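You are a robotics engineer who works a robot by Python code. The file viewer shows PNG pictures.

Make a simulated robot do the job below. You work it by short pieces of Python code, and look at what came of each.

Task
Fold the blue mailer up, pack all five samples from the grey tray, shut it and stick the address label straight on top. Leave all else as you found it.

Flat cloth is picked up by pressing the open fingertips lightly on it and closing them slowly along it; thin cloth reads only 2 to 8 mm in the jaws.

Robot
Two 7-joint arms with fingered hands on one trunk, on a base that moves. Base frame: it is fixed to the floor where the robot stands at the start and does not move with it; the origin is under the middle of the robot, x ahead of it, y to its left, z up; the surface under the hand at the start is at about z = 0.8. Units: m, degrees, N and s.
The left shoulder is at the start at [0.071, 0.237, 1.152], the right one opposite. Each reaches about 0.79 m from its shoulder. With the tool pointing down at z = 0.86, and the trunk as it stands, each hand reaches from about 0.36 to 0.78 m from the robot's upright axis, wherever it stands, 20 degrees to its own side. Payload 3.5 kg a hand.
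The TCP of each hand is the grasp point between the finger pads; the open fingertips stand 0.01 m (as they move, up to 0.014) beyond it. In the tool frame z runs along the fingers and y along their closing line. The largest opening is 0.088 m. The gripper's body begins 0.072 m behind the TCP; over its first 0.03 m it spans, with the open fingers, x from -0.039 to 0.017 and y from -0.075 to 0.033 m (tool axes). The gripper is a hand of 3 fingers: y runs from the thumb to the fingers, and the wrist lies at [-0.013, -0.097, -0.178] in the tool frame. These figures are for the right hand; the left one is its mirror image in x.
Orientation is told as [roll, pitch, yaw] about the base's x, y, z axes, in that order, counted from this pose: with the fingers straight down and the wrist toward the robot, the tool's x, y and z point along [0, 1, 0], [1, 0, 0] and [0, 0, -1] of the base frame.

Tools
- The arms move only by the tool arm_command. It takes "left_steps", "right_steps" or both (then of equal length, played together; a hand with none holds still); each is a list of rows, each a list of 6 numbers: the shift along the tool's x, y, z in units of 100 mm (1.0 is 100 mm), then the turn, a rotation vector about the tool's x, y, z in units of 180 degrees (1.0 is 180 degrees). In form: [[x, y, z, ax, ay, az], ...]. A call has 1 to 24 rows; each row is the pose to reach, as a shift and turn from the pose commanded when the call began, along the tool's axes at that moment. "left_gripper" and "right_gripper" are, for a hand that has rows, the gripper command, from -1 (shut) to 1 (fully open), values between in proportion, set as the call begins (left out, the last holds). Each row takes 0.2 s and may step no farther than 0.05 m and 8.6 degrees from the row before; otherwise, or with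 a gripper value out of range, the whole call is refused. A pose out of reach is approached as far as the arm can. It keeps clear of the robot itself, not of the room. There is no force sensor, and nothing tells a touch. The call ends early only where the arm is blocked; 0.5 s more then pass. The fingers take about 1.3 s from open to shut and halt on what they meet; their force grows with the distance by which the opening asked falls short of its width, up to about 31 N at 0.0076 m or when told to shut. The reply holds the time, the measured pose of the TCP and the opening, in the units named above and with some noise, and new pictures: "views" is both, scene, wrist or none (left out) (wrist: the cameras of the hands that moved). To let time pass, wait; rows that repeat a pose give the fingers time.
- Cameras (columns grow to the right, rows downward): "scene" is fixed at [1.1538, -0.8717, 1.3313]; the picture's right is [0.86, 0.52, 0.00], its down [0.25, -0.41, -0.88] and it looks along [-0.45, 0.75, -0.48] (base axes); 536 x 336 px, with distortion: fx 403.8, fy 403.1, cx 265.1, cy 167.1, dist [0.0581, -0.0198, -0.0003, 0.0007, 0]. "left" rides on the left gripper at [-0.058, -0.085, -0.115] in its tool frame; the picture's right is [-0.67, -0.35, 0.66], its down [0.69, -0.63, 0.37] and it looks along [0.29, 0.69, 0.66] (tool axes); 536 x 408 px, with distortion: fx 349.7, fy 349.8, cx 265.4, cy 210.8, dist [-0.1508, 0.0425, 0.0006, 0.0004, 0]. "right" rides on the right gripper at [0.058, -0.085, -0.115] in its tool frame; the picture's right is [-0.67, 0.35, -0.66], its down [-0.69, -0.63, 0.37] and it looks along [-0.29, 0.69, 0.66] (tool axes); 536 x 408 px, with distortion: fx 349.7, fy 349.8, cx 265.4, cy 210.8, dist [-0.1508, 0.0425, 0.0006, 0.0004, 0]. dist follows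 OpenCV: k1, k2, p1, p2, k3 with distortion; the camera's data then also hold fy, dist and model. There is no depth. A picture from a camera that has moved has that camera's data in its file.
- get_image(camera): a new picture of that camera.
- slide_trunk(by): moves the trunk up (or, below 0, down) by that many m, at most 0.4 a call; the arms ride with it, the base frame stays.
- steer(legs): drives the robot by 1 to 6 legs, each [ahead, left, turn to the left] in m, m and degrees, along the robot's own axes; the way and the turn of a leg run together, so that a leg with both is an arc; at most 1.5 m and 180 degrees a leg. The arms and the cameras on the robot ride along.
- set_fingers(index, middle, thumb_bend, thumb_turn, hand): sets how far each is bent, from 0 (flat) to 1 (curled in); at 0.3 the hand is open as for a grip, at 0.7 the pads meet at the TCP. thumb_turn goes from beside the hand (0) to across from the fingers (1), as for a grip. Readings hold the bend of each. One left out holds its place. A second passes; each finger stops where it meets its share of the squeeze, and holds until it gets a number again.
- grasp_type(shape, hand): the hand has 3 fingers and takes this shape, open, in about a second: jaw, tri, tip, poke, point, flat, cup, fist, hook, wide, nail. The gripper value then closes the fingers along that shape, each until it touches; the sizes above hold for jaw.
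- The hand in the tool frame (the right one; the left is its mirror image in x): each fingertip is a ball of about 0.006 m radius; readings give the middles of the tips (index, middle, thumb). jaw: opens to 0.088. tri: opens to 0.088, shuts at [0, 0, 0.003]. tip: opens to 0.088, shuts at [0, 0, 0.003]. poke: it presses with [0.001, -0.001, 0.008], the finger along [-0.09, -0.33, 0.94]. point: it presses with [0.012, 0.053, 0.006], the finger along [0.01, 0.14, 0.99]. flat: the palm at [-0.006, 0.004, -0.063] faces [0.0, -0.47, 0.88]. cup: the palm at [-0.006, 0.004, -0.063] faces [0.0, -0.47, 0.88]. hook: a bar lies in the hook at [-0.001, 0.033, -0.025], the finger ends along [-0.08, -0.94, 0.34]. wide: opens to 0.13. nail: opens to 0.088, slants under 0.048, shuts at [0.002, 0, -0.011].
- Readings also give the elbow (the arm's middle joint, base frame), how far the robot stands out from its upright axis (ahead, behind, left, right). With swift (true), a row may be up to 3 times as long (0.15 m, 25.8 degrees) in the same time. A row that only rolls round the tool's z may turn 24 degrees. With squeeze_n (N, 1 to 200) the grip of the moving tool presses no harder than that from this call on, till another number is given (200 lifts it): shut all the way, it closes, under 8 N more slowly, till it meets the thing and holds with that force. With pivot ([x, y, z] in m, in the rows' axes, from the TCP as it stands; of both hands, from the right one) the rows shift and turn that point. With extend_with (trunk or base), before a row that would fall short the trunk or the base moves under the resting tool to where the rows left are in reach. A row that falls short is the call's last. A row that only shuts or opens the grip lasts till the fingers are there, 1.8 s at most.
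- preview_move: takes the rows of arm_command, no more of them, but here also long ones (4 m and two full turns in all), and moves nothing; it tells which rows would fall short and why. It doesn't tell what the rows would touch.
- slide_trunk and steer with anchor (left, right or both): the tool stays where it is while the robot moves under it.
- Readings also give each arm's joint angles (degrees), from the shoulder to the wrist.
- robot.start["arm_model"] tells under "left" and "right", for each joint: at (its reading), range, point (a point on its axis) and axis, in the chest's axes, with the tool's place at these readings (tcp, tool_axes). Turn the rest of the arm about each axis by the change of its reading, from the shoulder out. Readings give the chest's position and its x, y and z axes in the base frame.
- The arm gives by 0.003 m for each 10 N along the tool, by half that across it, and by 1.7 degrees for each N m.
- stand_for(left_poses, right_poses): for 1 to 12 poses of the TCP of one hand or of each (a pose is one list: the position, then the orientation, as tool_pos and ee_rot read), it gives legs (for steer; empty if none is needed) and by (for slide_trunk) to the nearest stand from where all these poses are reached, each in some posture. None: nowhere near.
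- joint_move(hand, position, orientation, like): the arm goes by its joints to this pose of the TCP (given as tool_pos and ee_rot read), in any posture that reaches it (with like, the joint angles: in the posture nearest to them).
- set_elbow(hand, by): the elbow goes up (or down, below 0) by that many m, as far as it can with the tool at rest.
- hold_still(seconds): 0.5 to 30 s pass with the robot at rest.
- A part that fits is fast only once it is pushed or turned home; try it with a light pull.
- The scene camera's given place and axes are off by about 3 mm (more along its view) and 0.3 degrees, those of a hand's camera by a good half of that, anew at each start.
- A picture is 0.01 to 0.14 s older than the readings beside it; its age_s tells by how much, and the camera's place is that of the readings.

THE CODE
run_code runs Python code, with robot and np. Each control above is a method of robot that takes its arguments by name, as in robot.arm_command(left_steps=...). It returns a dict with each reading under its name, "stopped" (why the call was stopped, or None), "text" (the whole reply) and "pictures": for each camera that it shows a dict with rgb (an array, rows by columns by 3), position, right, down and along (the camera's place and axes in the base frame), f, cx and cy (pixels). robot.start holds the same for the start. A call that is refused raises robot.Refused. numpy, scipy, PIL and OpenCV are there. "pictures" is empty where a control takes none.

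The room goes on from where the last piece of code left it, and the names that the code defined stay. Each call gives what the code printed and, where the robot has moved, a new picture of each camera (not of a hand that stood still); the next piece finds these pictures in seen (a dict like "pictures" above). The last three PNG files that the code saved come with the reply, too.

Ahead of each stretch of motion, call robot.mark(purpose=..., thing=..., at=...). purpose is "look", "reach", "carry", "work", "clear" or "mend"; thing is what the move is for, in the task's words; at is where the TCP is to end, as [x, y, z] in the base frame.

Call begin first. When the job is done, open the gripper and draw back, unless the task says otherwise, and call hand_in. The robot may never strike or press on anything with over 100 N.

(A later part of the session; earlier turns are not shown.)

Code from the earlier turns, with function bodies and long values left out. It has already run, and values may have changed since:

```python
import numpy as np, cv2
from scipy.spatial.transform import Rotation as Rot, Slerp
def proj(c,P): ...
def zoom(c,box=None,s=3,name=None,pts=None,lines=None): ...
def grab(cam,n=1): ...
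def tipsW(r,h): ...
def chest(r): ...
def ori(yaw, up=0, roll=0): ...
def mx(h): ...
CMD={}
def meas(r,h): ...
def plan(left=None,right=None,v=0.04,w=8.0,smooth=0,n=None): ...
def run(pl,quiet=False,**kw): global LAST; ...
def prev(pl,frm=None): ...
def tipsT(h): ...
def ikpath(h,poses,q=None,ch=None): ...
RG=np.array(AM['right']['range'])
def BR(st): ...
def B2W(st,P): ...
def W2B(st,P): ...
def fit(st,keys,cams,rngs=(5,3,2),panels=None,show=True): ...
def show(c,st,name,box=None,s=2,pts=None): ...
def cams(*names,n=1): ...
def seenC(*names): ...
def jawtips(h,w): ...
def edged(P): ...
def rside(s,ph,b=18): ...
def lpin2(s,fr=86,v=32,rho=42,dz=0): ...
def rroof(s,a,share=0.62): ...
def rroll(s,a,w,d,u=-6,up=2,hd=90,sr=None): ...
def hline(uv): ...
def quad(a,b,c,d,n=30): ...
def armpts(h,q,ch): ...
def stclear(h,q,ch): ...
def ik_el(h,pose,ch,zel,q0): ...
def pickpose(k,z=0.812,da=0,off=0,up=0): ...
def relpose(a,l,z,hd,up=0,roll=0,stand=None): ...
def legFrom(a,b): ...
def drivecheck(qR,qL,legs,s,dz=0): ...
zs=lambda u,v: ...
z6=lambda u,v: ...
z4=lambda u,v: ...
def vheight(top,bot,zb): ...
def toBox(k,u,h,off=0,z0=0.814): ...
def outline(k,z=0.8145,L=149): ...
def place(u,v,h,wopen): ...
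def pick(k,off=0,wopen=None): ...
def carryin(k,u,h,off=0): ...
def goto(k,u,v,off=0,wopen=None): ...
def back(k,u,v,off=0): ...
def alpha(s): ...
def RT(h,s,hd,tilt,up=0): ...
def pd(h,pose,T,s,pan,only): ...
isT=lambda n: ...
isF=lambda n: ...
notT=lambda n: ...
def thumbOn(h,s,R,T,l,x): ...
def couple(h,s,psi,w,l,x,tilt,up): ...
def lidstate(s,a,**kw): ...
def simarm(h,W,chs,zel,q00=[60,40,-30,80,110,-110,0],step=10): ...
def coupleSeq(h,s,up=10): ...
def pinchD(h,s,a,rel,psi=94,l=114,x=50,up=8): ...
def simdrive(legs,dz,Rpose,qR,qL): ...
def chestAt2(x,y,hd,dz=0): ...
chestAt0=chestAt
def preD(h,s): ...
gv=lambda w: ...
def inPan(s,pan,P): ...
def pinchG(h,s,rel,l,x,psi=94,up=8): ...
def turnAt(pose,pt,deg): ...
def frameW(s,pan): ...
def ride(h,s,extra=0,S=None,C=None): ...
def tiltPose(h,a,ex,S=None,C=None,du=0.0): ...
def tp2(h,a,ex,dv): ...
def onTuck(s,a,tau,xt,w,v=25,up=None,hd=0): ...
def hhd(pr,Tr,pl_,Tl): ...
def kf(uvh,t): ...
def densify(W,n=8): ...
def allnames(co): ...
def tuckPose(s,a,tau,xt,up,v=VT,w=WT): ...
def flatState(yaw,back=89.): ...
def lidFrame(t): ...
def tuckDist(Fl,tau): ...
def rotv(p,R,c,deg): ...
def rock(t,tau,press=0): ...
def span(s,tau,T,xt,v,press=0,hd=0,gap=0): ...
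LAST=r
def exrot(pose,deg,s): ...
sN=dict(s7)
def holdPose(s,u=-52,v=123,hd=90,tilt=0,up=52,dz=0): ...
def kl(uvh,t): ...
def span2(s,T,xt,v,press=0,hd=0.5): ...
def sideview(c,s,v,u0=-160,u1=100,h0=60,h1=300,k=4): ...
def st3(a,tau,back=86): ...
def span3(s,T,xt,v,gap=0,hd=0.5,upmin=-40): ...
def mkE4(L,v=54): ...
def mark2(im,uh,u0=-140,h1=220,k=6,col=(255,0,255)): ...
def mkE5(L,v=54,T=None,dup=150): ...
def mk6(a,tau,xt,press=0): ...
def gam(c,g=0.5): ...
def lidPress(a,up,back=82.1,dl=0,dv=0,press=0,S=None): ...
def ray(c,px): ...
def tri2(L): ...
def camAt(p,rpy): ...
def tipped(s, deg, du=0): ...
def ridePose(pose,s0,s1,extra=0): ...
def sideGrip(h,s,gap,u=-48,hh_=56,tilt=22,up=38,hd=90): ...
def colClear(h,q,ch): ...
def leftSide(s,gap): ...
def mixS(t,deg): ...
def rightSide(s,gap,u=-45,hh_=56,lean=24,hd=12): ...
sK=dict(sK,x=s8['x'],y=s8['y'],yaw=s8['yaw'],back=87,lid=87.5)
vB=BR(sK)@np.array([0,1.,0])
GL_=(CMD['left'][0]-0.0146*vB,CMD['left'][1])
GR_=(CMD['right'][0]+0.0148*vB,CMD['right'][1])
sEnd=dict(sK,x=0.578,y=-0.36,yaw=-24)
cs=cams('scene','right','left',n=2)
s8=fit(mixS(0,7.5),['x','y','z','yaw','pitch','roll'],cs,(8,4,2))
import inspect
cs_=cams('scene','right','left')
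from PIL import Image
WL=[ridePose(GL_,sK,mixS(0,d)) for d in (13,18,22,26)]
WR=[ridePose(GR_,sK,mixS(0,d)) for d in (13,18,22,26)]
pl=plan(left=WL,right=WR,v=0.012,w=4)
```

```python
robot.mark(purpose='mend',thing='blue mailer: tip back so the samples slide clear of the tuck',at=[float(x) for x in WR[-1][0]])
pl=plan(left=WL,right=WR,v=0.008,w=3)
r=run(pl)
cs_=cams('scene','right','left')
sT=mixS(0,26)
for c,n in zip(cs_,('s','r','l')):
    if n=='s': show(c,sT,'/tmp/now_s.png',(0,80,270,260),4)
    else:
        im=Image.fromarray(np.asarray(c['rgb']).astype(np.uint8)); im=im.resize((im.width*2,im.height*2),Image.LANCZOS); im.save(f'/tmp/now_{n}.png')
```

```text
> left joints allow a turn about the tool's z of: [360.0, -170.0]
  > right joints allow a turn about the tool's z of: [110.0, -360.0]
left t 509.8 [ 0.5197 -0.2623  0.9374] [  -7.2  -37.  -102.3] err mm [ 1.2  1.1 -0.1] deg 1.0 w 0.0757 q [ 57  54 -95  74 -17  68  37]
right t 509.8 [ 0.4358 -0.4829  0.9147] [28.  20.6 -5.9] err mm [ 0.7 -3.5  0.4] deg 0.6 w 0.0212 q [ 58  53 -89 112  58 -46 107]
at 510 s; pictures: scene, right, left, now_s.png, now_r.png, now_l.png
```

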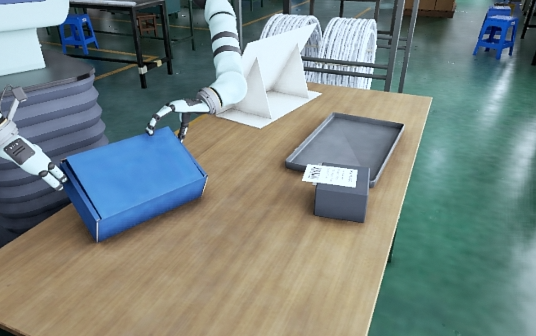

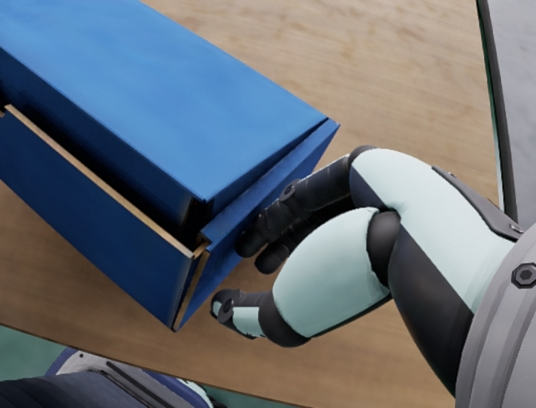

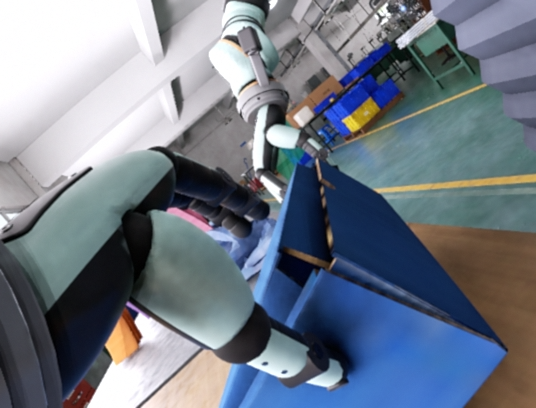

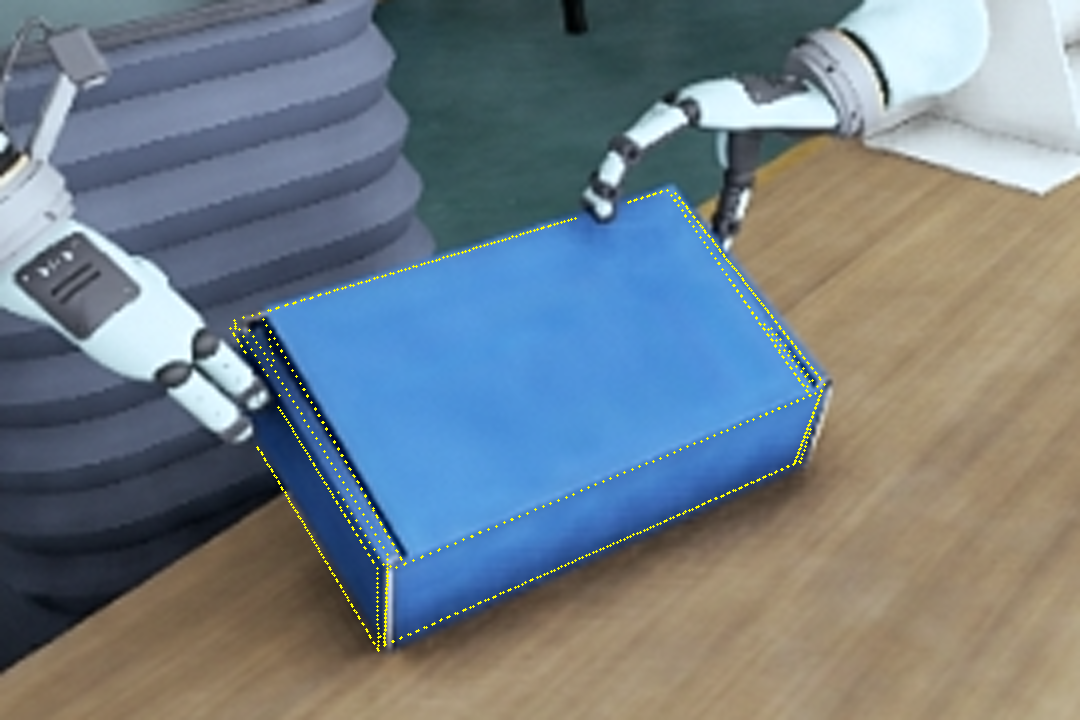

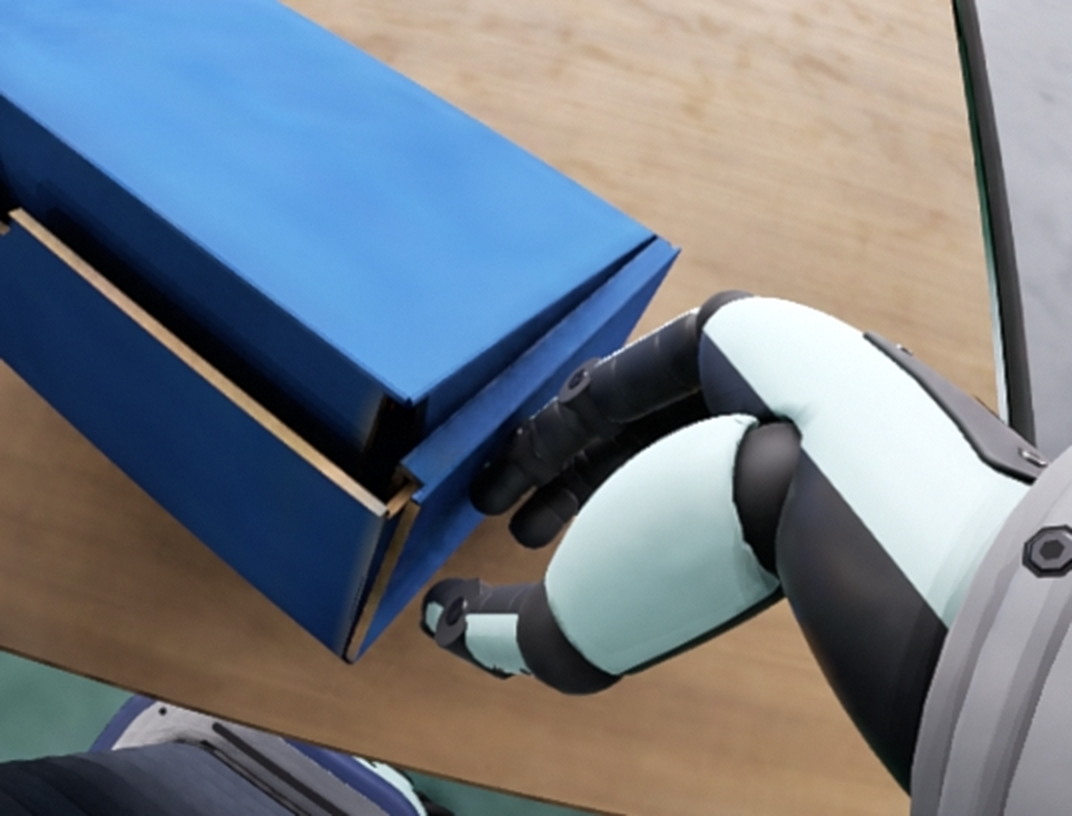

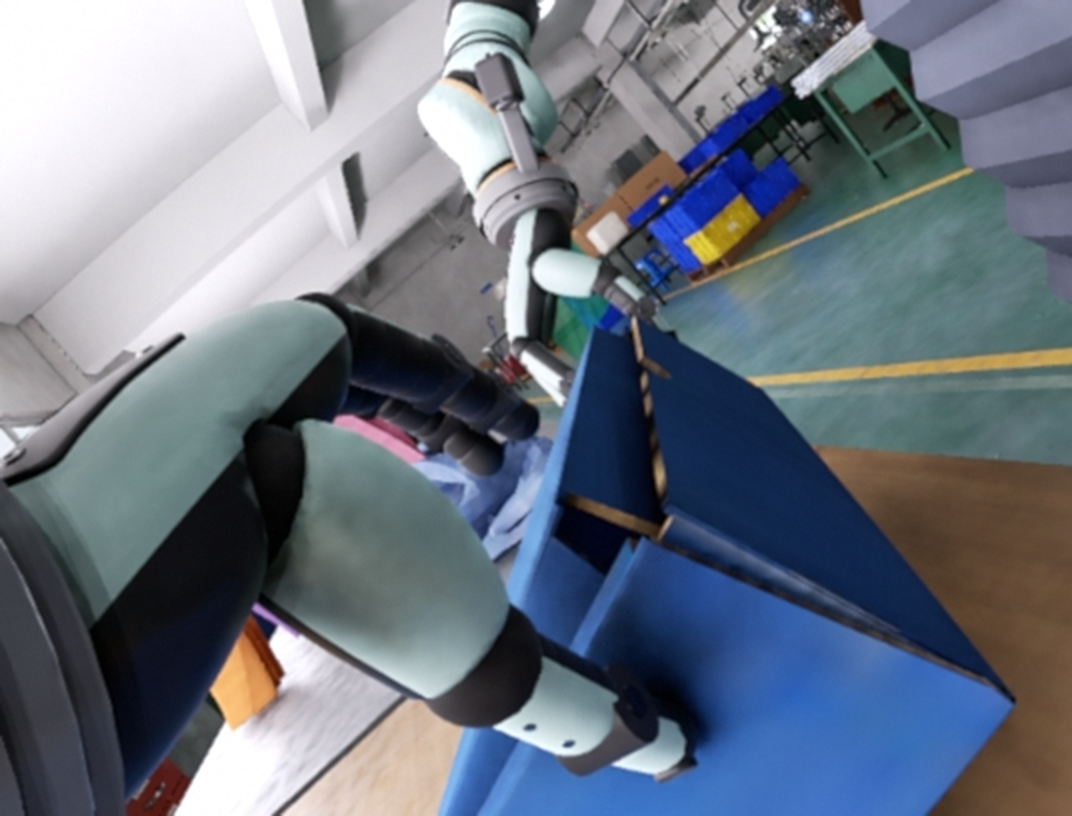

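```python
cs_=cams('scene','right','left',n=6)
cS,cR,cL=cs_
zoom(gam(cR,0.4),(0,80,260,300),4,'/tmp/zr.png')
zoom(gam(cL,0.4),(250,150,400,320),6,'/tmp/zl.png')
st=fit(dict(sT),['x','y','yaw','pitch','z'],[cS,cR,cL],[6,4,2])
print({k:round(v,4) for k,v in st.items()}) if isinstance(st,dict) else print(st)
```

```text
{'x': (0.503, 1.0), 'y': (-0.3572, 0.6), 'yaw': (-16.8, 0.2), 'pitch': (26.0, 0.6), 'z': (0.0331, 0.9)} n 109 med 0.34
{'x': 0.503, 'y': -0.3572, 'yaw': -16.7692, 'front': 86.6188, 'back': 87.0, 'pitch': 25.9976, 'z': 0.0331, 'lid': 87.5, 'tuck': 92.0, 'roll': 0.0, 'eBR': 90.0, 'eFR': 90.0, 'eFL': 90.0, 'eBL': 90.0, 'outL': 90.0, 'strL': 88.0, 'inL': 92.0, 'outR': 90.0, 'strR': 88.0, 'inR': 92.0, 'dustL': 90.0, 'dustR': 90.0}
at 510 s; pictures: zr.png, zl.png
```

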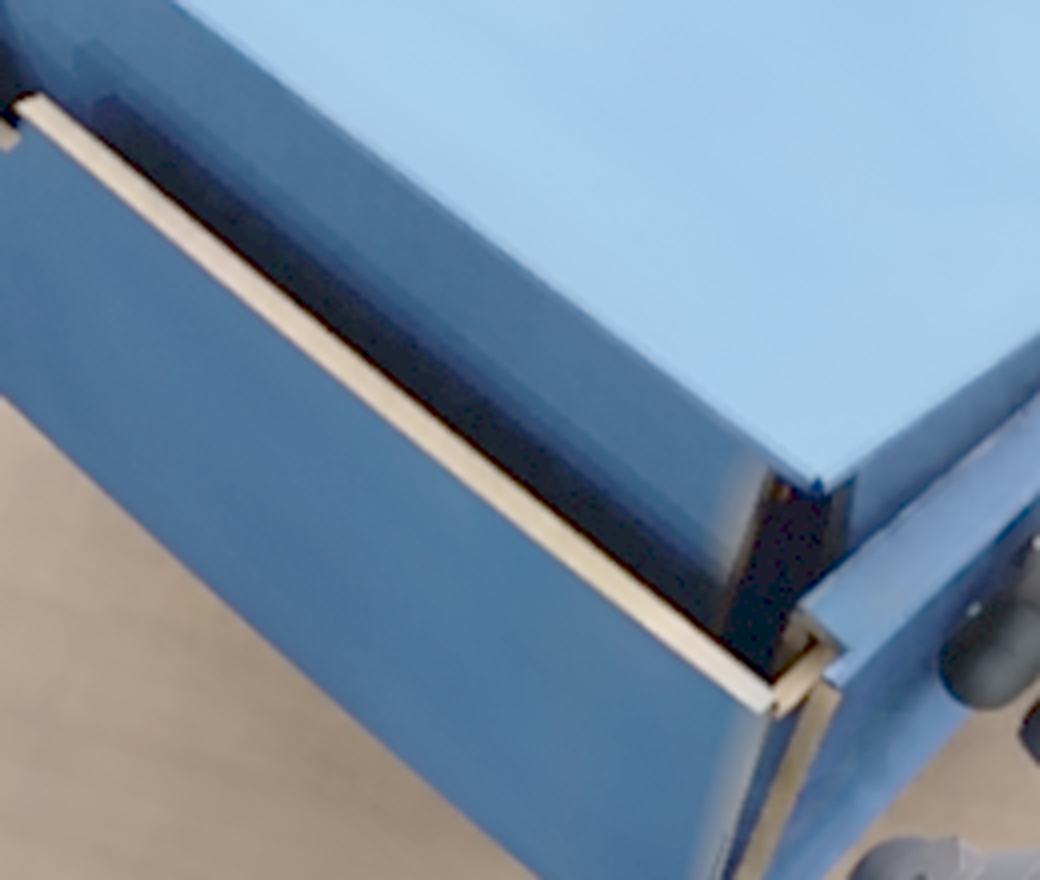

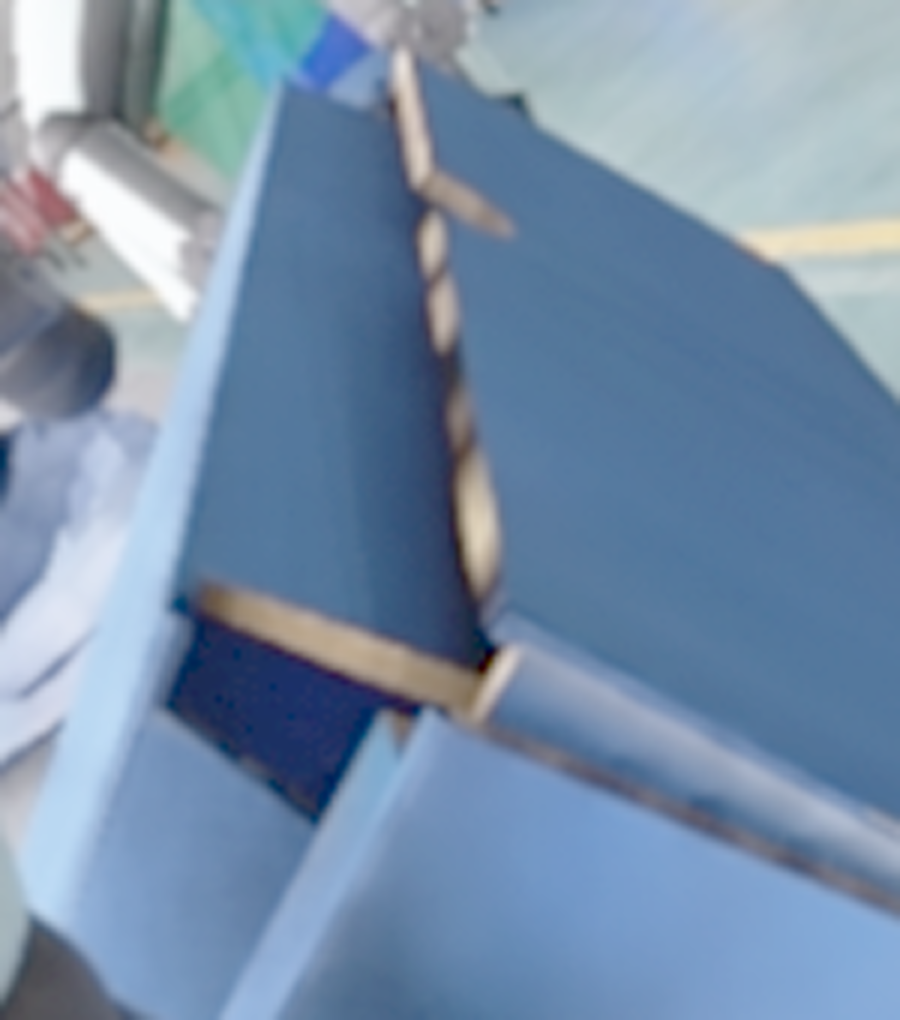

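```python
sT=dict(st)
st2=fit(dict(sT,lid=81),['lid','front','back'],[cS,cR,cL],[4,3,2])
print(alpha(st2))
show(cR,st2,'/tmp/zr.png',(0,0,400,360),3); show(cL,st2,'/tmp/zl.png',(200,140,536,408),3)
p,R=meas(LAST,'left')
print('tool axes in box', np.round(BR(sT).T@R,3))
for w in (0.075,0.06,0.05,0.04,0.03,0.02):
    tt=jawtips('left',w)
    print(w,[np.round(W2B(sT,p+R@np.array(t)),1) for t in (tt.values() if isinstance(tt,dict) else tt)])
print([np.round(W2B(sT,t),1) for t in tipsW(LAST,'left')])
print([np.round(W2B(sT,t),1) for t in tipsW(LAST,'right')])
```

```text
{'lid': (81.0, 1.0), 'front': (86.6, 0.2), 'back': (89.0, 0.8)} n 119 med 0.34
80.03148123735986
tool axes in box [[ 0.938 -0.208  0.277]
 [ 0.002 -0.796 -0.605]
 [ 0.346  0.568 -0.747]]
0.075 [array([-68.1,  59.2, 107.8]), array([-54.9,  59.2, 112.7]), array([-45.1, 129.3,  59.6])]
0.06 [array([-66.5,  65.2, 103.6]), array([-53.4,  65.2, 108.4]), array([-46.7, 123.3,  63.8])]
0.05 [array([-65.5,  69.1, 100.7]), array([-52.3,  69.2, 105.6]), array([-47.7, 119.3,  66.7])]
0.04 [array([-64.4,  73.1,  97.9]), array([-51.3,  73.2, 102.7]), array([-48.7, 115.3,  69.5])]
0.03 [array([-63.4,  77.1,  95.1]), array([-50.3,  77.1,  99.9]), array([-49.8, 111.4,  72.4])]
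0.02 [array([-62.4,  81.1,  92.2]), array([-49.2,  81.1,  97.1]), array([-50.8, 107.4,  75.2])]
[array([-67.9,  58.2, 108. ]), array([-53.7,  60.4, 113. ]), array([-44.7, 131.2,  59.1])]
[array([ -46.7, -131.8,   59.5]), array([ -43.3, -144.3,   54.8]), array([ -76.4, -141.3,   56. ])]
at 510 s; pictures: zr.png, zl.png
```

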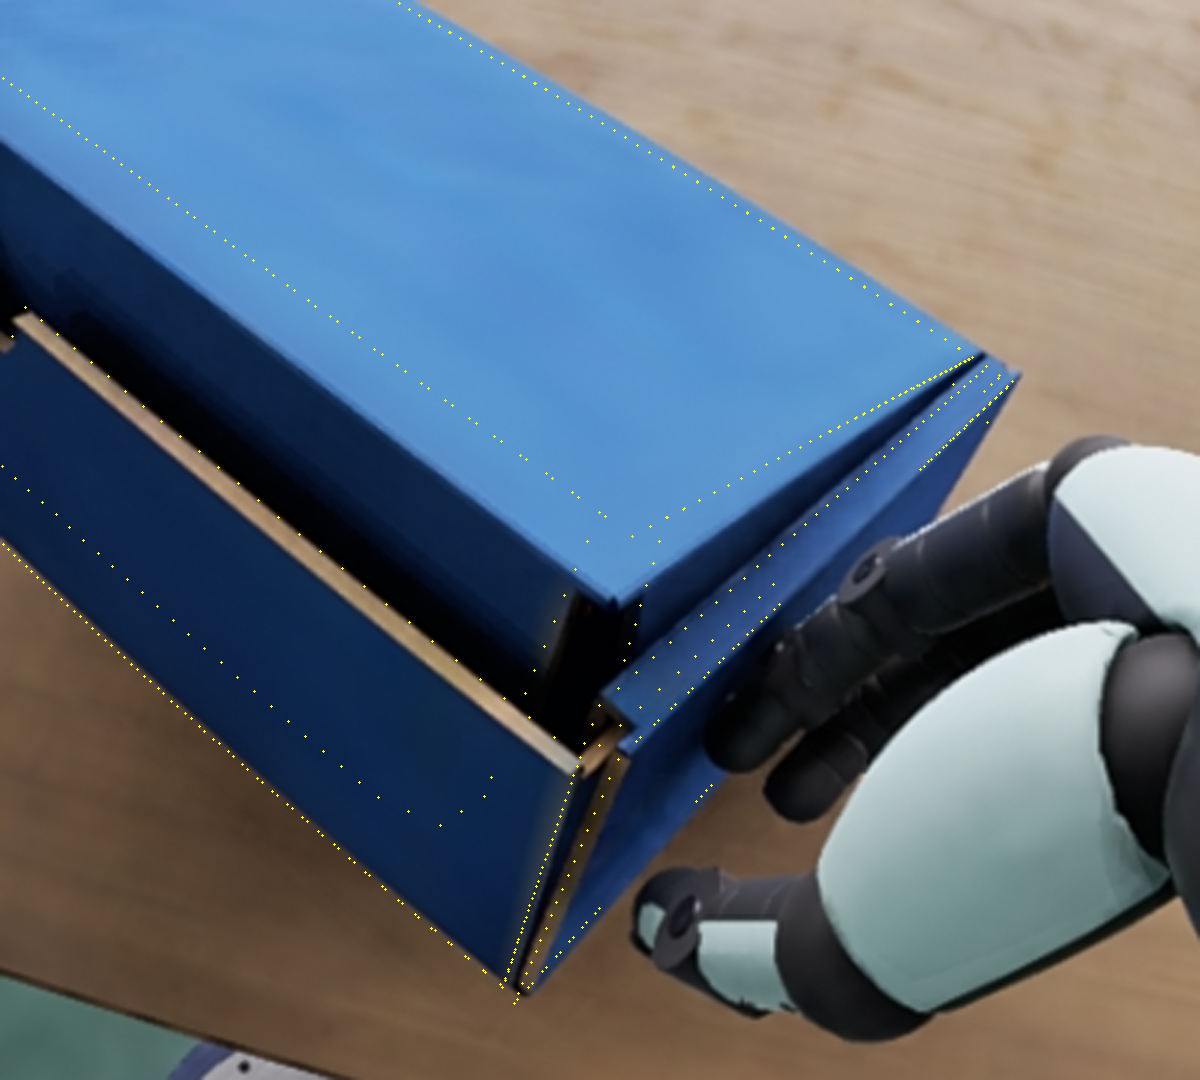

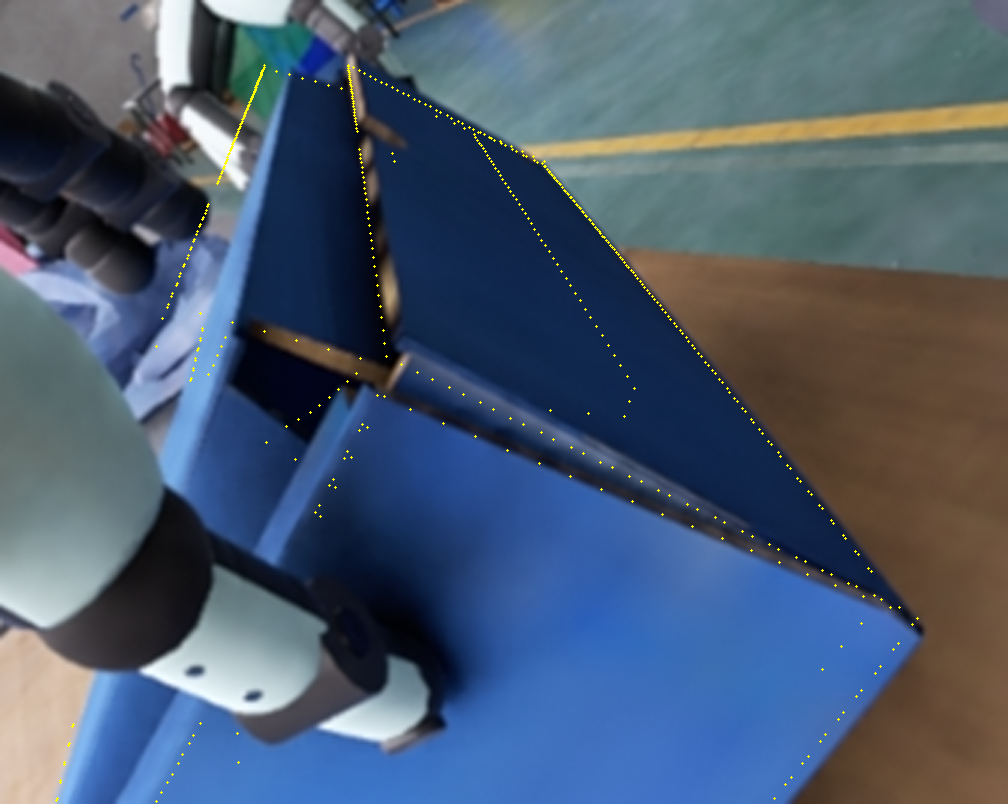

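```python
ch0=chestAt0(0.0983,-0.3295,-12.2); print(ch0[0], chest(LAST)[0])
qL=np.array(LAST['left_joint angles'],float)
print(np.round(RG,0).T)
for (bx,by,yw) in ((0.578,-0.36,-24),(0.578,-0.36,-30),(0.59,-0.33,-24),(0.60,-0.30,-17),(0.60,-0.28,-12),(0.60,-0.25,-12)):
    s=dict(sK,x=bx,y=by,yaw=yw)
    out=[]
    for up in (45,55):
        pose=(B2W(s,(-40,0,110)),ori(yw,up,0))
        best=None
        for zel in (0.85,0.95,1.05):
            q,e=ik_el('left',pose,ch0,zel,qL)
            out.append((up,zel,round(e,4),colClear('left',q,ch0)[0],round(stclear('left',q,ch0),3),np.round(q).astype(int).tolist()))
    print(bx,by,yw)
    for o in out: print('   ',o)
    # reach of present grip
    for h,G in (('left',GL_),('right',GR_)):
        pz=ridePose(G,sK,s); q,e=ik_el(h,pz,chest(LAST),1.15,np.array(LAST[h+'_joint angles'],float)); print('   grip',h,round(e,4),np.round(q))
```

```text
[ 0.113  -0.3332  1.1485] [ 0.0777 -0.3197  1.3015]
[[ -66.  -23. -147.    2. -164. -164. -172.]
 [ 170.  147.  147.  144.  164.  164.  172.]]
0.578 -0.36 -24
    (45, 0.85, np.float64(0.0), np.float64(0.023), 0.181, [5, 17, -35, 134, -16, -58, 54])
    (45, 0.95, np.float64(0.0), np.float64(0.025), 0.076, [36, 45, -66, 135, -10, -91, 106])
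    (45, 1.05, np.float64(0.0), np.float64(0.025), 0.101, [65, 50, -95, 136, 6, -113, 140])
    (55, 0.85, np.float64(0.0), np.float64(0.019), 0.194, [-1, 16, -35, 130, -38, -41, 61])
    (55, 0.95, np.float64(0.0), np.float64(0.02), 0.073, [36, 46, -72, 131, -26, -90, 115])
    (55, 1.05, np.float64(0.0), np.float64(0.02), 0.118, [68, 46, -105, 131, -1, -122, 152])
   grip left 0.0 [ 48.  40. -82.  44. -36.  90.   5.]
   grip right 0.0 [ 49.  40. -95. 105.  10. -62. 143.]
0.578 -0.36 -30
    (45, 0.85, np.float64(0.0), np.float64(0.042), 0.185, [2, 16, -29, 134, -4, -50, 40])
    (45, 0.95, np.float64(0.0), np.float64(0.044), 0.058, [31, 48, -59, 136, -13, -76, 98])
    (45, 1.05, np.float64(0.0), np.float64(0.044), 0.07, [61, 55, -91, 136, -5, -96, 131])
    (55, 0.85, np.float64(0.0), np.float64(0.039), 0.205, [-3, 14, -28, 130, -21, -30, 41])
    (55, 0.95, np.float64(0.0), np.float64(0.041), 0.056, [31, 49, -65, 132, -32, -74, 110])
    (55, 1.05, np.float64(0.0), np.float64(0.041), 0.084, [64, 53, -101, 132, -15, -105, 143])
   grip left 0.0 [  59.   24. -136.   18.   -0.  118.  -18.]
   grip right 0.0 [ 52.  37. -99. 107.  14. -74. 155.]
0.59 -0.33 -24
    (45, 0.85, np.float64(0.0), np.float64(0.047), 0.189, [0, 16, -27, 135, -9, -52, 43])
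    (45, 0.95, np.float64(0.0), np.float64(0.048), 0.053, [29, 49, -58, 137, -12, -81, 101])
    (45, 1.05, np.float64(0.0), np.float64(0.048), 0.06, [59, 57, -90, 137, -2, -103, 134])
    (55, 0.85, np.float64(0.0), np.float64(0.043), 0.217, [-6, 12, -26, 131, -26, -31, 44])
    (55, 0.95, np.float64(0.0), np.float64(0.044), 0.051, [28, 50, -63, 132, -31, -79, 112])
    (55, 1.05, np.float64(0.0), np.float64(0.044), 0.067, [59, 55, -97, 133, -14, -108, 142])
   grip left 0.0 [ 50.  39. -85.  35. -37. 100.  -2.]
   grip right 0.0 [ 53.  35. -97. 102.  13. -65. 146.]
0.6 -0.3 -17
    (45, 0.85, np.float64(0.0), np.float64(0.049), 0.192, [-1, 15, -26, 136, -15, -56, 50])
    (45, 0.95, np.float64(0.0), np.float64(0.049), 0.051, [28, 50, -57, 137, -11, -89, 105])
    (45, 1.05, np.float64(0.0), np.float64(0.049), 0.054, [57, 58, -88, 138, 3, -111, 138])
    (55, 0.85, np.float64(0.0), np.float64(0.036), 0.271, [-10, 2, -20, 131, -24, -27, 32])
    (55, 0.95, np.float64(0.0), np.float64(-0.018), 0.326, [-17, -21, -11, 131, 30, -25, -38])
    (55, 1.05, np.float64(0.0), np.float64(-0.018), 0.326, [-17, -21, -11, 131, 30, -25, -38])
   grip left 0.0 [ 43.  47. -75.  47. -37.  90.   5.]
   grip right 0.0 [ 54.  32. -94.  96.  13. -54. 134.]
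0.6 -0.28 -12
    (45, 0.85, np.float64(0.0), np.float64(0.044), 0.197, [-2, 15, -27, 137, -20, -59, 54])
    (45, 0.95, np.float64(0.0), np.float64(0.044), 0.051, [28, 50, -58, 138, -10, -97, 109])
    (45, 1.05, np.float64(0.0), np.float64(0.044), 0.057, [59, 57, -91, 139, 9, -121, 145])
    (55, 0.85, np.float64(0.0), np.float64(0.04), 0.226, [-8, 12, -26, 132, 118, 39, -140])
    (55, 0.95, np.float64(0.0), np.float64(0.04), 0.05, [28, 50, -64, 134, 97, 95, -120])
    (55, 1.05, np.float64(0.0), np.float64(0.04), 0.074, [63, 54, -102, 134, 88, 132, -119])
   grip left 0.0 [ 37.  52. -69.  56. -36.  82.   9.]
   grip right 0.0 [ 54.  31. -93.  92.  14. -47. 127.]
0.6 -0.25 -12
    (45, 0.85, np.float64(0.0), np.float64(0.064), 0.228, [-8, 10, -18, 139, -12, -51, 40])
    (45, 0.95, np.float64(0.0), np.float64(0.064), 0.05, [18, 53, -49, 140, -13, -87, 104])
    (45, 1.05, np.float64(0.0), np.float64(0.064), 0.029, [51, 64, -86, 141, 1, -112, 139])
    (55, 0.85, np.float64(0.0), np.float64(0.061), 0.217, [-10, 15, -21, 134, 124, 36, -139])
    (55, 0.95, np.float64(0.0), np.float64(0.061), 0.051, [18, 53, -55, 136, 99, 85, -116])
    (55, 1.05, np.float64(0.0), np.float64(0.061), 0.04, [56, 61, -98, 136, 89, 122, -113])
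   grip left 0.0 [ 35.  53. -67.  53. -39.  88.   6.]
   grip right 0.0 [ 56.  26. -96.  90.  15. -50. 130.]
at 510 s; pictures: none, as the robot has not moved
```

```python
print(np.round(ori(0,0,0),2)); print(np.round(ori(0,90,0),2)); print(np.round(ori(0,90,180),2))
from scipy.optimize import least_squares
def iks(h,pose,ch,zels=(0.9,1.0,1.1),seeds=None):
    res=[]
    rng=np.random.default_rng(0)
    for zel in zels:
        sols=[]
        for k in range(6):
            q0=np.r_[rng.uniform(0,70),rng.uniform(20,60),rng.uniform(-100,-30),rng.uniform(40,120),rng.uniform(-150,150,3)]
            q,e=ik_el(h,pose,ch,zel,q0)
            if e<1e-3 and not any(np.abs(q-s).max()<8 for s in sols): sols.append(q)
        for q in sols: res.append((zel,q))
    return res
for dz in (0,0.05):
    ch=chestAt0(0.0983,-0.3295,-12.2,dz)
    print('dz',dz,ch[0])
    for name,pose in (('pick',(np.array([0.84,-0.147,0.8755]),ori(15,90,180))),('pick80',(np.array([0.84,-0.147,0.8755]),ori(15,80,180))),('place',(B2W(sEnd,(-32,0,120)),ori(-24,62,180)))):
        print(name)
        for zel,q in iks('left',pose,ch):
            cc=colClear('left',q,ch); print('  ',zel,np.round(q).astype(int).tolist(),cc[0],cc[2],round(stclear('left',q,ch),3))
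```

```text
[[ 0.  1.  0.]
 [ 1.  0.  0.]
 [ 0.  0. -1.]]
[[ 0.  0.  1.]
 [ 1.  0.  0.]
 [ 0.  1. -0.]]
[[ 0.  0.  1.]
 [-1. -0.  0.]
 [ 0. -1.  0.]]
dz 0 [ 0.113  -0.3332  1.1485]
pick
   0.9 [42, 4, 12, 75, 136, 71, 10] 0.111 [ 0.397 -0.148  0.91 ] 0.252
   0.9 [90, 49, -114, 76, -162, 60, 99] 0.266 [ 0.514 -0.045  1.151] 0.165
   0.9 [42, 4, 12, 75, -5, -72, -131] 0.111 [ 0.397 -0.148  0.91 ] 0.252
   0.9 [41, 11, 3, 75, 2, -75, -123] 0.138 [ 0.404 -0.12   0.912] 0.227
   1.0 [53, 42, -45, 76, 31, -79, -83] 0.253 [ 0.46  -0.013  1.   ] 0.117
   1.0 [90, 49, -114, 76, -162, 60, 100] 0.266 [ 0.514 -0.045  1.152] 0.165
   1.1 [90, 49, -114, 76, -162, 60, 100] 0.266 [ 0.514 -0.045  1.152] 0.166
   1.1 [76, 51, -88, 77, 45, -69, -60] 0.275 [ 0.5   -0.014  1.1  ] 0.118
   1.1 [49, 38, -37, 76, 162, 79, 46] 0.241 [ 0.45  -0.023  0.979] 0.128
pick80
   0.9 [38, 9, 2, 75, 134, 61, 27] 0.128 [ 0.387 -0.121  0.9  ] 0.229
   0.9 [99, -15, 138, 75, -162, 19, -126] 0.103 [ 0.444 -0.311  1.102] 0.331
   0.9 [38, 9, 2, 75, -13, -61, -120] 0.127 [ 0.387 -0.122  0.9  ] 0.23
   0.9 [39, 19, -11, 75, 138, 67, 36] 0.169 [ 0.401 -0.082  0.912] 0.191
   1.0 [53, 43, -53, 76, 18, -75, -72] 0.251 [ 0.459 -0.01   1.   ] 0.114
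   1.0 [57, 45, -62, 76, 22, -75, -66] 0.258 [ 0.47  -0.007  1.021] 0.11
   1.1 [78, 49, -98, 76, 34, -72, -44] 0.268 [ 0.504 -0.027  1.1  ] 0.132
   1.1 [60, 46, -67, 76, 162, 75, 75] 0.261 [ 0.475 -0.007  1.032] 0.109
place
   0.9 [26, 35, -62, 127, 112, 81, 52] 0.013 [0.342 0.01  0.9  ] 0.105
   0.9 [26, 35, -62, 127, -22, -81, -82] 0.013 [0.342 0.01  0.9  ] 0.105
   1.0 [57, 42, -94, 127, -1, -110, -43] 0.013 [ 0.462 -0.019  1.   ] 0.123
   1.0 [51, 42, -87, 127, 108, 104, 63] 0.013 [ 0.443 -0.007  0.978] 0.111
   1.1 [-19, -21, -22, 124, 8, -30, 161] -0.034 [ 0.084 -0.202  0.882] 0.335
   1.1 [86, 33, -122, 127, 111, 133, 80] 0.013 [ 0.517 -0.113  1.1  ] 0.216
   1.1 [-13, -10, -26, 125, -11, -32, -170] -0.02 [ 0.109 -0.151  0.859] 0.332
   1.1 [-16, -15, -24, 125, 162, 30, -19] -0.026 [ 0.095 -0.175  0.869] 0.334
   1.1 [86, 33, -122, 127, 29, -133, -2] 0.013 [ 0.517 -0.113  1.1  ] 0.216
dz 0.05 [ 0.113  -0.3332  1.1985]
pick
   0.9 [41, 4, 12, 68, 136, 62, 17] 0.108 [ 0.391 -0.147  0.955] 0.253
   0.9 [87, 42, -120, 69, -162, 55, 108] 0.25 [ 0.517 -0.07   1.174] 0.198
   0.9 [41, 4, 12, 68, -10, -62, -129] 0.108 [ 0.391 -0.147  0.955] 0.253
   1.0 [45, 30, -31, 68, 16, -71, -94] 0.216 [ 0.434 -0.046  1.   ] 0.15
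   1.0 [51, 38, -48, 68, 25, -71, -82] 0.241 [ 0.455 -0.027  1.034] 0.129
   1.1 [87, 42, -120, 69, -162, 55, 109] 0.25 [ 0.517 -0.07   1.174] 0.198
   1.1 [66, 45, -80, 69, 37, -66, -63] 0.262 [ 0.489 -0.024  1.1  ] 0.128
   1.1 [48, 35, -41, 68, 162, 71, 54] 0.232 [ 0.446 -0.033  1.019] 0.136
pick80
   0.9 [38, 3, 10, 66, 129, 48, 32] 0.101 [ 0.377 -0.146  0.946] 0.254
   0.9 [83, -19, 119, 67, -162, 13, -107] 0.083 [ 0.427 -0.298  1.085] 0.34
   0.9 [38, 3, 10, 66, -26, -48, -123] 0.101 [ 0.378 -0.146  0.946] 0.254
   0.9 [37, 11, -2, 66, 132, 53, 39] 0.133 [ 0.386 -0.115  0.949] 0.223
   1.0 [45, 32, -39, 66, 3, -66, -81] 0.218 [ 0.432 -0.041  1.   ] 0.145
   1.0 [50, 37, -52, 67, 9, -68, -71] 0.234 [ 0.449 -0.03   1.024] 0.133
   1.1 [69, 43, -90, 67, 26, -68, -47] 0.255 [ 0.493 -0.037  1.1  ] 0.14
   1.1 [61, 42, -75, 67, 162, 69, 86] 0.252 [ 0.477 -0.028  1.072] 0.128
place
   0.9 [3, 18, -43, 117, 114, 48, 50] 0.002 [ 0.212 -0.03   0.901] 0.194
   0.9 [2, 17, -42, 117, -41, -46, -107] 0.001 [ 0.206 -0.034  0.9  ] 0.2
   1.0 [44, 40, -87, 118, -16, -96, -51] 0.013 [ 0.418 -0.005  1.   ] 0.111
   1.0 [44, 40, -87, 118, 105, 96, 70] 0.013 [ 0.418 -0.005  1.   ] 0.111
   1.1 [-19, -21, -18, 116, 21, -20, 144] -0.033 [ 0.082 -0.2    0.932] 0.352
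   1.1 [70, 35, -113, 118, 106, 121, 79] 0.013 [ 0.491 -0.072  1.078] 0.173
   1.1 [-14, -9, -24, 116, -16, -20, -170] -0.02 [ 0.103 -0.146  0.91 ] 0.344
   1.1 [-16, -12, -23, 116, 162, 19, -10] -0.022 [ 0.097 -0.158  0.914] 0.352
   1.1 [76, 32, -120, 118, 18, -127, -8] 0.013 [ 0.503 -0.1    1.1  ] 0.203
at 510 s; pictures: none, as the robot has not moved
```

```python
def oriF(yaw,dn,bank=0):
    # thumb on top, fingers below; tool z points along heading yaw, dn degrees below horizontal
    return Rot.from_euler('z',yaw,degrees=True).as_matrix()@Rot.from_euler('y',dn,degrees=True).as_matrix()@Rot.from_euler('x',bank,degrees=True).as_matrix()@ori(0,90,180)
print(np.round(oriF(0,28),2))
for dz in (0,0.05):
    ch=chestAt0(0.0983,-0.3295,-12.2,dz)
    print('dz',dz,ch[0])
    for name,pose in (('pick',(np.array([0.84,-0.147,0.8755]),oriF(15,0))),('pick10',(np.array([0.84,-0.147,0.8755]),oriF(15,10))),('place',(B2W(sEnd,(-32,0,120)),oriF(-24,25)))):
        print(name)
        for zel,q in iks('left',pose,ch,(1.0,1.1)):
            if q[1]<15: continue
            cc=colClear('left',q,ch); print('  ',zel,np.round(q).astype(int).tolist(),cc[0],cc[1],cc[2],round(stclear('left',q,ch),3))
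```

```text
[[ 0.   -0.47  0.88]
 [-1.   -0.    0.  ]
 [ 0.   -0.88 -0.47]]
dz 0 [ 0.113  -0.3332  1.1485]
pick
   1.0 [49, 37, -37, 76, 162, 79, 46] 0.241 [ 0.671 -0.205  0.972] [ 0.45  -0.023  0.979] 0.128
   1.0 [90, 49, -114, 76, -162, 60, 100] 0.266 [ 0.672 -0.205  0.972] [ 0.514 -0.045  1.152] 0.165
   1.0 [53, 42, -45, 76, 31, -79, -83] 0.253 [ 0.671 -0.205  0.972] [ 0.46  -0.013  1.   ] 0.117
   1.1 [76, 51, -88, 77, 45, -69, -60] 0.275 [ 0.671 -0.205  0.972] [ 0.5   -0.014  1.1  ] 0.118
   1.1 [90, 49, -114, 76, -162, 60, 100] 0.266 [ 0.672 -0.205  0.972] [ 0.514 -0.045  1.152] 0.166
pick10
   1.0 [48, 30, -21, 73, 162, 88, 26] 0.22 [ 0.69  -0.2    1.002] [ 0.448 -0.051  0.965] 0.157
   1.0 [72, 51, -76, 74, -162, 72, 64] 0.278 [ 0.69  -0.2    1.002] [ 0.495 -0.008  1.09 ] 0.111
   1.0 [53, 39, -37, 74, 43, -85, -93] 0.251 [ 0.69  -0.2    1.002] [ 0.464 -0.023  1.   ] 0.127
   1.1 [74, 52, -80, 74, 59, -70, -74] 0.279 [ 0.69  -0.2    1.002] [ 0.498 -0.01   1.1  ] 0.115
   1.1 [74, 52, -80, 74, -159, 70, 67] 0.279 [ 0.69  -0.2    1.002] [ 0.498 -0.01   1.1  ] 0.115
place
   1.0 [50, 33, -47, 130, 162, 137, 12] 0.09 [ 0.434 -0.31   1.086] [ 0.448 -0.049  0.966] 0.155
   1.0 [80, 49, -78, 131, -162, 101, 59] 0.093 [ 0.434 -0.31   1.086] [ 0.509 -0.034  1.119] 0.144
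   1.0 [56, 38, -53, 130, 84, -128, -63] 0.092 [ 0.434 -0.31   1.086] [ 0.469 -0.038  1.   ] 0.142
   1.1 [76, 48, -74, 130, 81, -105, -60] 0.093 [ 0.434 -0.31   1.086] [ 0.505 -0.032  1.1  ] 0.137
   1.1 [80, 49, -78, 131, -162, 101, 59] 0.093 [ 0.434 -0.31   1.086] [ 0.509 -0.034  1.12 ] 0.144
dz 0.05 [ 0.113  -0.3332  1.1985]
pick
   1.0 [45, 30, -31, 68, 157, 71, 47] 0.216 [ 0.671 -0.205  0.972] [ 0.434 -0.046  1.   ] 0.15
   1.0 [87, 42, -120, 69, -162, 55, 108] 0.25 [ 0.672 -0.205  0.972] [ 0.517 -0.07   1.174] 0.198
   1.0 [45, 30, -31, 68, 16, -71, -94] 0.216 [ 0.671 -0.205  0.972] [ 0.434 -0.046  1.   ] 0.15
   1.1 [66, 45, -80, 69, 37, -66, -63] 0.262 [ 0.671 -0.205  0.972] [ 0.489 -0.024  1.1  ] 0.128
   1.1 [73, 46, -92, 69, 40, -63, -57] 0.264 [ 0.671 -0.205  0.972] [ 0.5   -0.033  1.126] 0.144
pick10
   1.0 [46, 27, -21, 66, 162, 78, 30] 0.204 [ 0.69  -0.2    1.002] [ 0.438 -0.063  1.   ] 0.166
   1.0 [70, 47, -80, 67, -162, 64, 71] 0.269 [ 0.69  -0.2    1.002] [ 0.496 -0.025  1.119] 0.133
   1.0 [46, 27, -21, 66, 26, -79, -105] 0.204 [ 0.69  -0.2    1.002] [ 0.438 -0.063  1.   ] 0.166
   1.1 [65, 46, -71, 67, 50, -68, -78] 0.266 [ 0.69  -0.2    1.002] [ 0.488 -0.022  1.1  ] 0.125
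   1.1 [70, 47, -80, 67, -162, 64, 71] 0.269 [ 0.69  -0.2    1.002] [ 0.496 -0.025  1.119] 0.133
place
   1.0 [87, 46, -95, 127, -162, 87, 74] 0.093 [ 0.434 -0.31   1.086] [ 0.516 -0.054  1.188] 0.19
   1.0 [43, 32, -50, 126, 162, 125, 17] 0.086 [ 0.434 -0.31   1.086] [ 0.423 -0.038  0.992] 0.143
   1.0 [45, 34, -52, 126, 70, -124, -74] 0.087 [ 0.434 -0.31   1.086] [ 0.431 -0.035  1.   ] 0.139
   1.1 [66, 45, -74, 127, 71, -104, -64] 0.093 [ 0.434 -0.31   1.086] [ 0.49  -0.028  1.1  ] 0.132
   1.1 [87, 46, -95, 127, -162, 87, 74] 0.093 [ 0.434 -0.31   1.086] [ 0.516 -0.054  1.189] 0.191
at 510 s; pictures: none, as the robot has not moved
```

```python
sEnd=dict(sEnd,x=0.575,y=-0.36,yaw=-22)
seq1=[(0,30),(0,33)]
seq2=[(0.05,30),(0.2,24),(0.45,16),(0.75,8),(0.95,2.5),(1,-0.5)]
def W2(seq): return [ridePose(GL_,sK,mixS(*a)) for a in seq],[ridePose(GR_,sK,mixS(*a)) for a in seq]
a,b=W2(seq1+seq2)
pl=plan(left=a,right=b,v=0.01,w=3)
print(len(pl['left'])); print(prev(pl))
for h in ('left','right'):
    o=ikpath(h,pl[h]); 
    try: print(h,np.round(np.array([x[0] if isinstance(x,tuple) else x for x in o])[::3]))
    except Exception as e: print(h,o)
print([round(edged(B2W(sEnd,(u,v,0))),0) for u,v in ((-82,-127),(-82,127))])
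```

```text
15
every row is in reach
left fingertips at the last pose, as now bent (base frame): [[0.533, -0.281, 0.907], [0.546, -0.285, 0.912], [0.582, -0.223, 0.858]]
right fingertips at the last pose, as now bent (base frame): [[0.484, -0.459, 0.859], [0.483, -0.472, 0.854], [0.451, -0.458, 0.855]]
left [[ 57.  52. -95.  71. -17.  71.  38.]
 [ 58.  50. -95.  67. -18.  74.  40.]
 [ 56.  50. -93.  67. -20.  74.  31.]
 [ 53.  49. -91.  62. -22.  76.  21.]
 [ 51.  45. -89.  54. -25.  82.   9.]]
right [[ 60.  53. -90. 110.  63. -44. 103.]
 [ 62.  52. -92. 108.  68. -42. 100.]
 [ 54.  51. -87. 111.  48. -48. 112.]
 [ 46.  47. -82. 110.  32. -53. 117.]
 [ 38.  43. -79. 107.  18. -57. 120.]]
[np.float64(77.0), np.float64(196.0)]
at 510 s; pictures: scene
```

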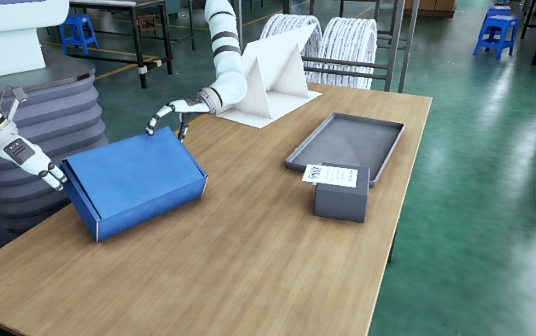

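```python
robot.mark(purpose='mend',thing='blue mailer: settle the samples back and set it down flat',at=[float(x) for x in b[-1][0]])
pl=plan(left=a,right=b,v=0.007,w=2.5)
print(len(pl['left']))
r=run(pl)
cs_=cams('scene','right','left',n=4); cS,cR,cL=cs_
sN=fit(dict(sEnd,lid=87.5),['x','y','yaw','pitch','z'],[cS,cR,cL],[8,5,3,2])
show(cS,sN,'/tmp/now_s.png',(30,90,300,270),4); show(cR,sN,'/tmp/zr.png',(0,0,400,360),3); show(cL,sN,'/tmp/zl.png',(200,140,536,408),3)
```

```text
18
  > left joints allow a turn about the tool's z of: [190.0, -200.0]
  > right joints allow a turn about the tool's z of: [90.0, -320.0]
left t 513.9 [ 0.5606 -0.2476  0.8867] [  25.   -34.3 -126.7] err mm [1.2 2.  1.1] deg 1.2 w 0.0749 q [ 50  45 -88  53 -26  82   5]
right t 513.9 [ 0.4669 -0.4663  0.8587] [ 22.9  -5.4 -11.6] err mm [-1.1 -4.6  1.7] deg 0.7 w 0.022 q [ 38  42 -82 106  10 -59 126]
Traceback (most recent call last):
  File "code288", line 6, in <module>
    cs_=cams('scene','right','left',n=4); cS,cR,cL=cs_
TypeError: 'tuple' object is not callable
at 514 s; pictures: scene, right, left
```

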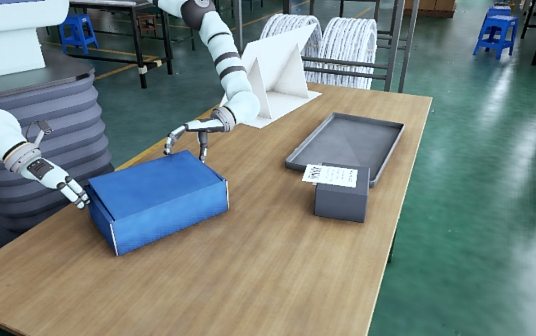

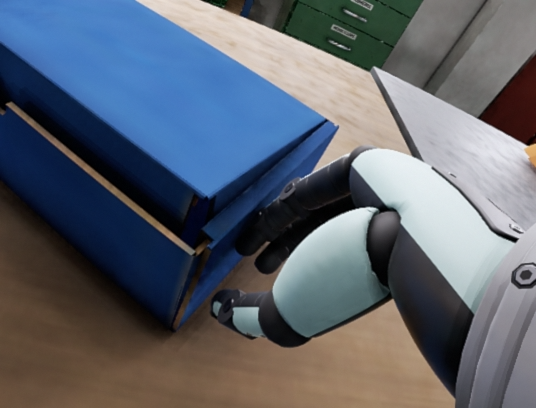

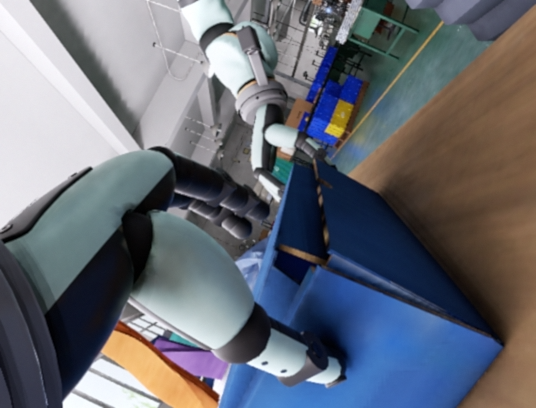

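```python
print(type(cams))
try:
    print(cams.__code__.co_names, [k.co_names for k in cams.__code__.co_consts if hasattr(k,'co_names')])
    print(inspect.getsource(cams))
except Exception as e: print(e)
import types
mine={'a','b','o','cc','best','out','pose','ch','pz','name','s','src','f','iks','st','st2','tt','w','p','R','im','n','c','W2','seq1','seq2','h','G','q','e','zel','up','dz','yw','bx','by','WL','WR','W','pl','r','sT','cS','cR','cL','qL','ch0','cs_'}
def names(co):
    S=set()
    import dis
    for ins in dis.get_instructions(co):
        if ins.opname=='LOAD_GLOBAL': S.add(ins.argval)
    for k in co.co_consts:
        if hasattr(k,'co_names'): S|=names(k)
    return S
for k,v in list(globals().items()):
    if isinstance(v,types.FunctionType) and v.__globals__ is globals():
        u_=names(v.__code__)&mine
        if u_: print(k,u_)
```

```text
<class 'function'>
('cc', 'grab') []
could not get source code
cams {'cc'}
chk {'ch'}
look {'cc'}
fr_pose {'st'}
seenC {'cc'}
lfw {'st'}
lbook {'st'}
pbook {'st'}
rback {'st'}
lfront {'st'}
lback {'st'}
at 514 s; pictures: none, as the robot has not moved
```

```python
import dis
dis.dis(cams)
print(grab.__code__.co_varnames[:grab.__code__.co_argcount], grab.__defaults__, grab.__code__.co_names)
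print(type(cS), cS.keys())
print({k:(v if not hasattr(v,'shape') or v.size<10 else v.shape) for k,v in cS.items()})
print(seen['scene'].keys())
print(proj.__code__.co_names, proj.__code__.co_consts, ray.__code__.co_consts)
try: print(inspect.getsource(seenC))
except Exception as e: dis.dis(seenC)
```

```text
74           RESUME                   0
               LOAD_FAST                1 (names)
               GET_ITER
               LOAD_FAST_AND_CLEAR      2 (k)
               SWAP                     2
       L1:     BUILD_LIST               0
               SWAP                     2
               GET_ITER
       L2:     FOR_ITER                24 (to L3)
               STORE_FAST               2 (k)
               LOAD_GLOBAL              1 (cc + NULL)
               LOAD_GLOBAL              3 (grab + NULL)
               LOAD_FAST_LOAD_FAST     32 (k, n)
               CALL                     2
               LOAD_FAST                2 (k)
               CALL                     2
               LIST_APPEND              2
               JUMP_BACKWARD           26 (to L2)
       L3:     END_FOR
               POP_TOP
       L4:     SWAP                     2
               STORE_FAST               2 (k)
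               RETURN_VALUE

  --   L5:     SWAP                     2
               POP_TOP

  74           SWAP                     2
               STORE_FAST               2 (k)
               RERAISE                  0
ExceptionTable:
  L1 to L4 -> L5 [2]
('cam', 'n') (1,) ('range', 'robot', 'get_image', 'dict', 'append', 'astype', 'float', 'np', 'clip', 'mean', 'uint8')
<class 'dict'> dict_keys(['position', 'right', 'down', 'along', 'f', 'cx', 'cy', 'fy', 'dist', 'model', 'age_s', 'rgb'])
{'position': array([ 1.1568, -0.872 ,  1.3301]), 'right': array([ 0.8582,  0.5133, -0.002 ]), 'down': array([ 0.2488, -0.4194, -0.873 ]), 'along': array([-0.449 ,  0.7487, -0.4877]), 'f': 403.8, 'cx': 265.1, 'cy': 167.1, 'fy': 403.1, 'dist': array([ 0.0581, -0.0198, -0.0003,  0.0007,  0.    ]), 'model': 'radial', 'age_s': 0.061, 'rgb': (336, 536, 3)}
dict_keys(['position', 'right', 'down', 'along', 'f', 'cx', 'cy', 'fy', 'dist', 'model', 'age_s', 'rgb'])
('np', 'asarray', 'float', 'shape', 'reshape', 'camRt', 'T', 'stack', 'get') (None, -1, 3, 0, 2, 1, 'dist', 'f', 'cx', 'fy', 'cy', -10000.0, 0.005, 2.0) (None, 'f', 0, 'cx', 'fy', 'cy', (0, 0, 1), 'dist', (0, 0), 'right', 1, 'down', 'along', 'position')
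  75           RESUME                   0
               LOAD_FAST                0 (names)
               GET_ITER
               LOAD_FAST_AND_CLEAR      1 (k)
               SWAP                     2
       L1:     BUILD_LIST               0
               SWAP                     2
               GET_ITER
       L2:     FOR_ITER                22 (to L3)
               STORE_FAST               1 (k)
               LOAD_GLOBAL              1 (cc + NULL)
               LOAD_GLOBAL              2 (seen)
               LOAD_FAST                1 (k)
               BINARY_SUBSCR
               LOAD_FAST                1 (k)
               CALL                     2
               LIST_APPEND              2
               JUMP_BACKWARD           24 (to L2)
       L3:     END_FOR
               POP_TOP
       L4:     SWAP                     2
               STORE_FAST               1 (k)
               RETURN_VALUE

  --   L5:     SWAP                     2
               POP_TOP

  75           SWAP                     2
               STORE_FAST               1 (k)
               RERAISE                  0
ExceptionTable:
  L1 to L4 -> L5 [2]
at 514 s; pictures: none, as the robot has not moved
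```

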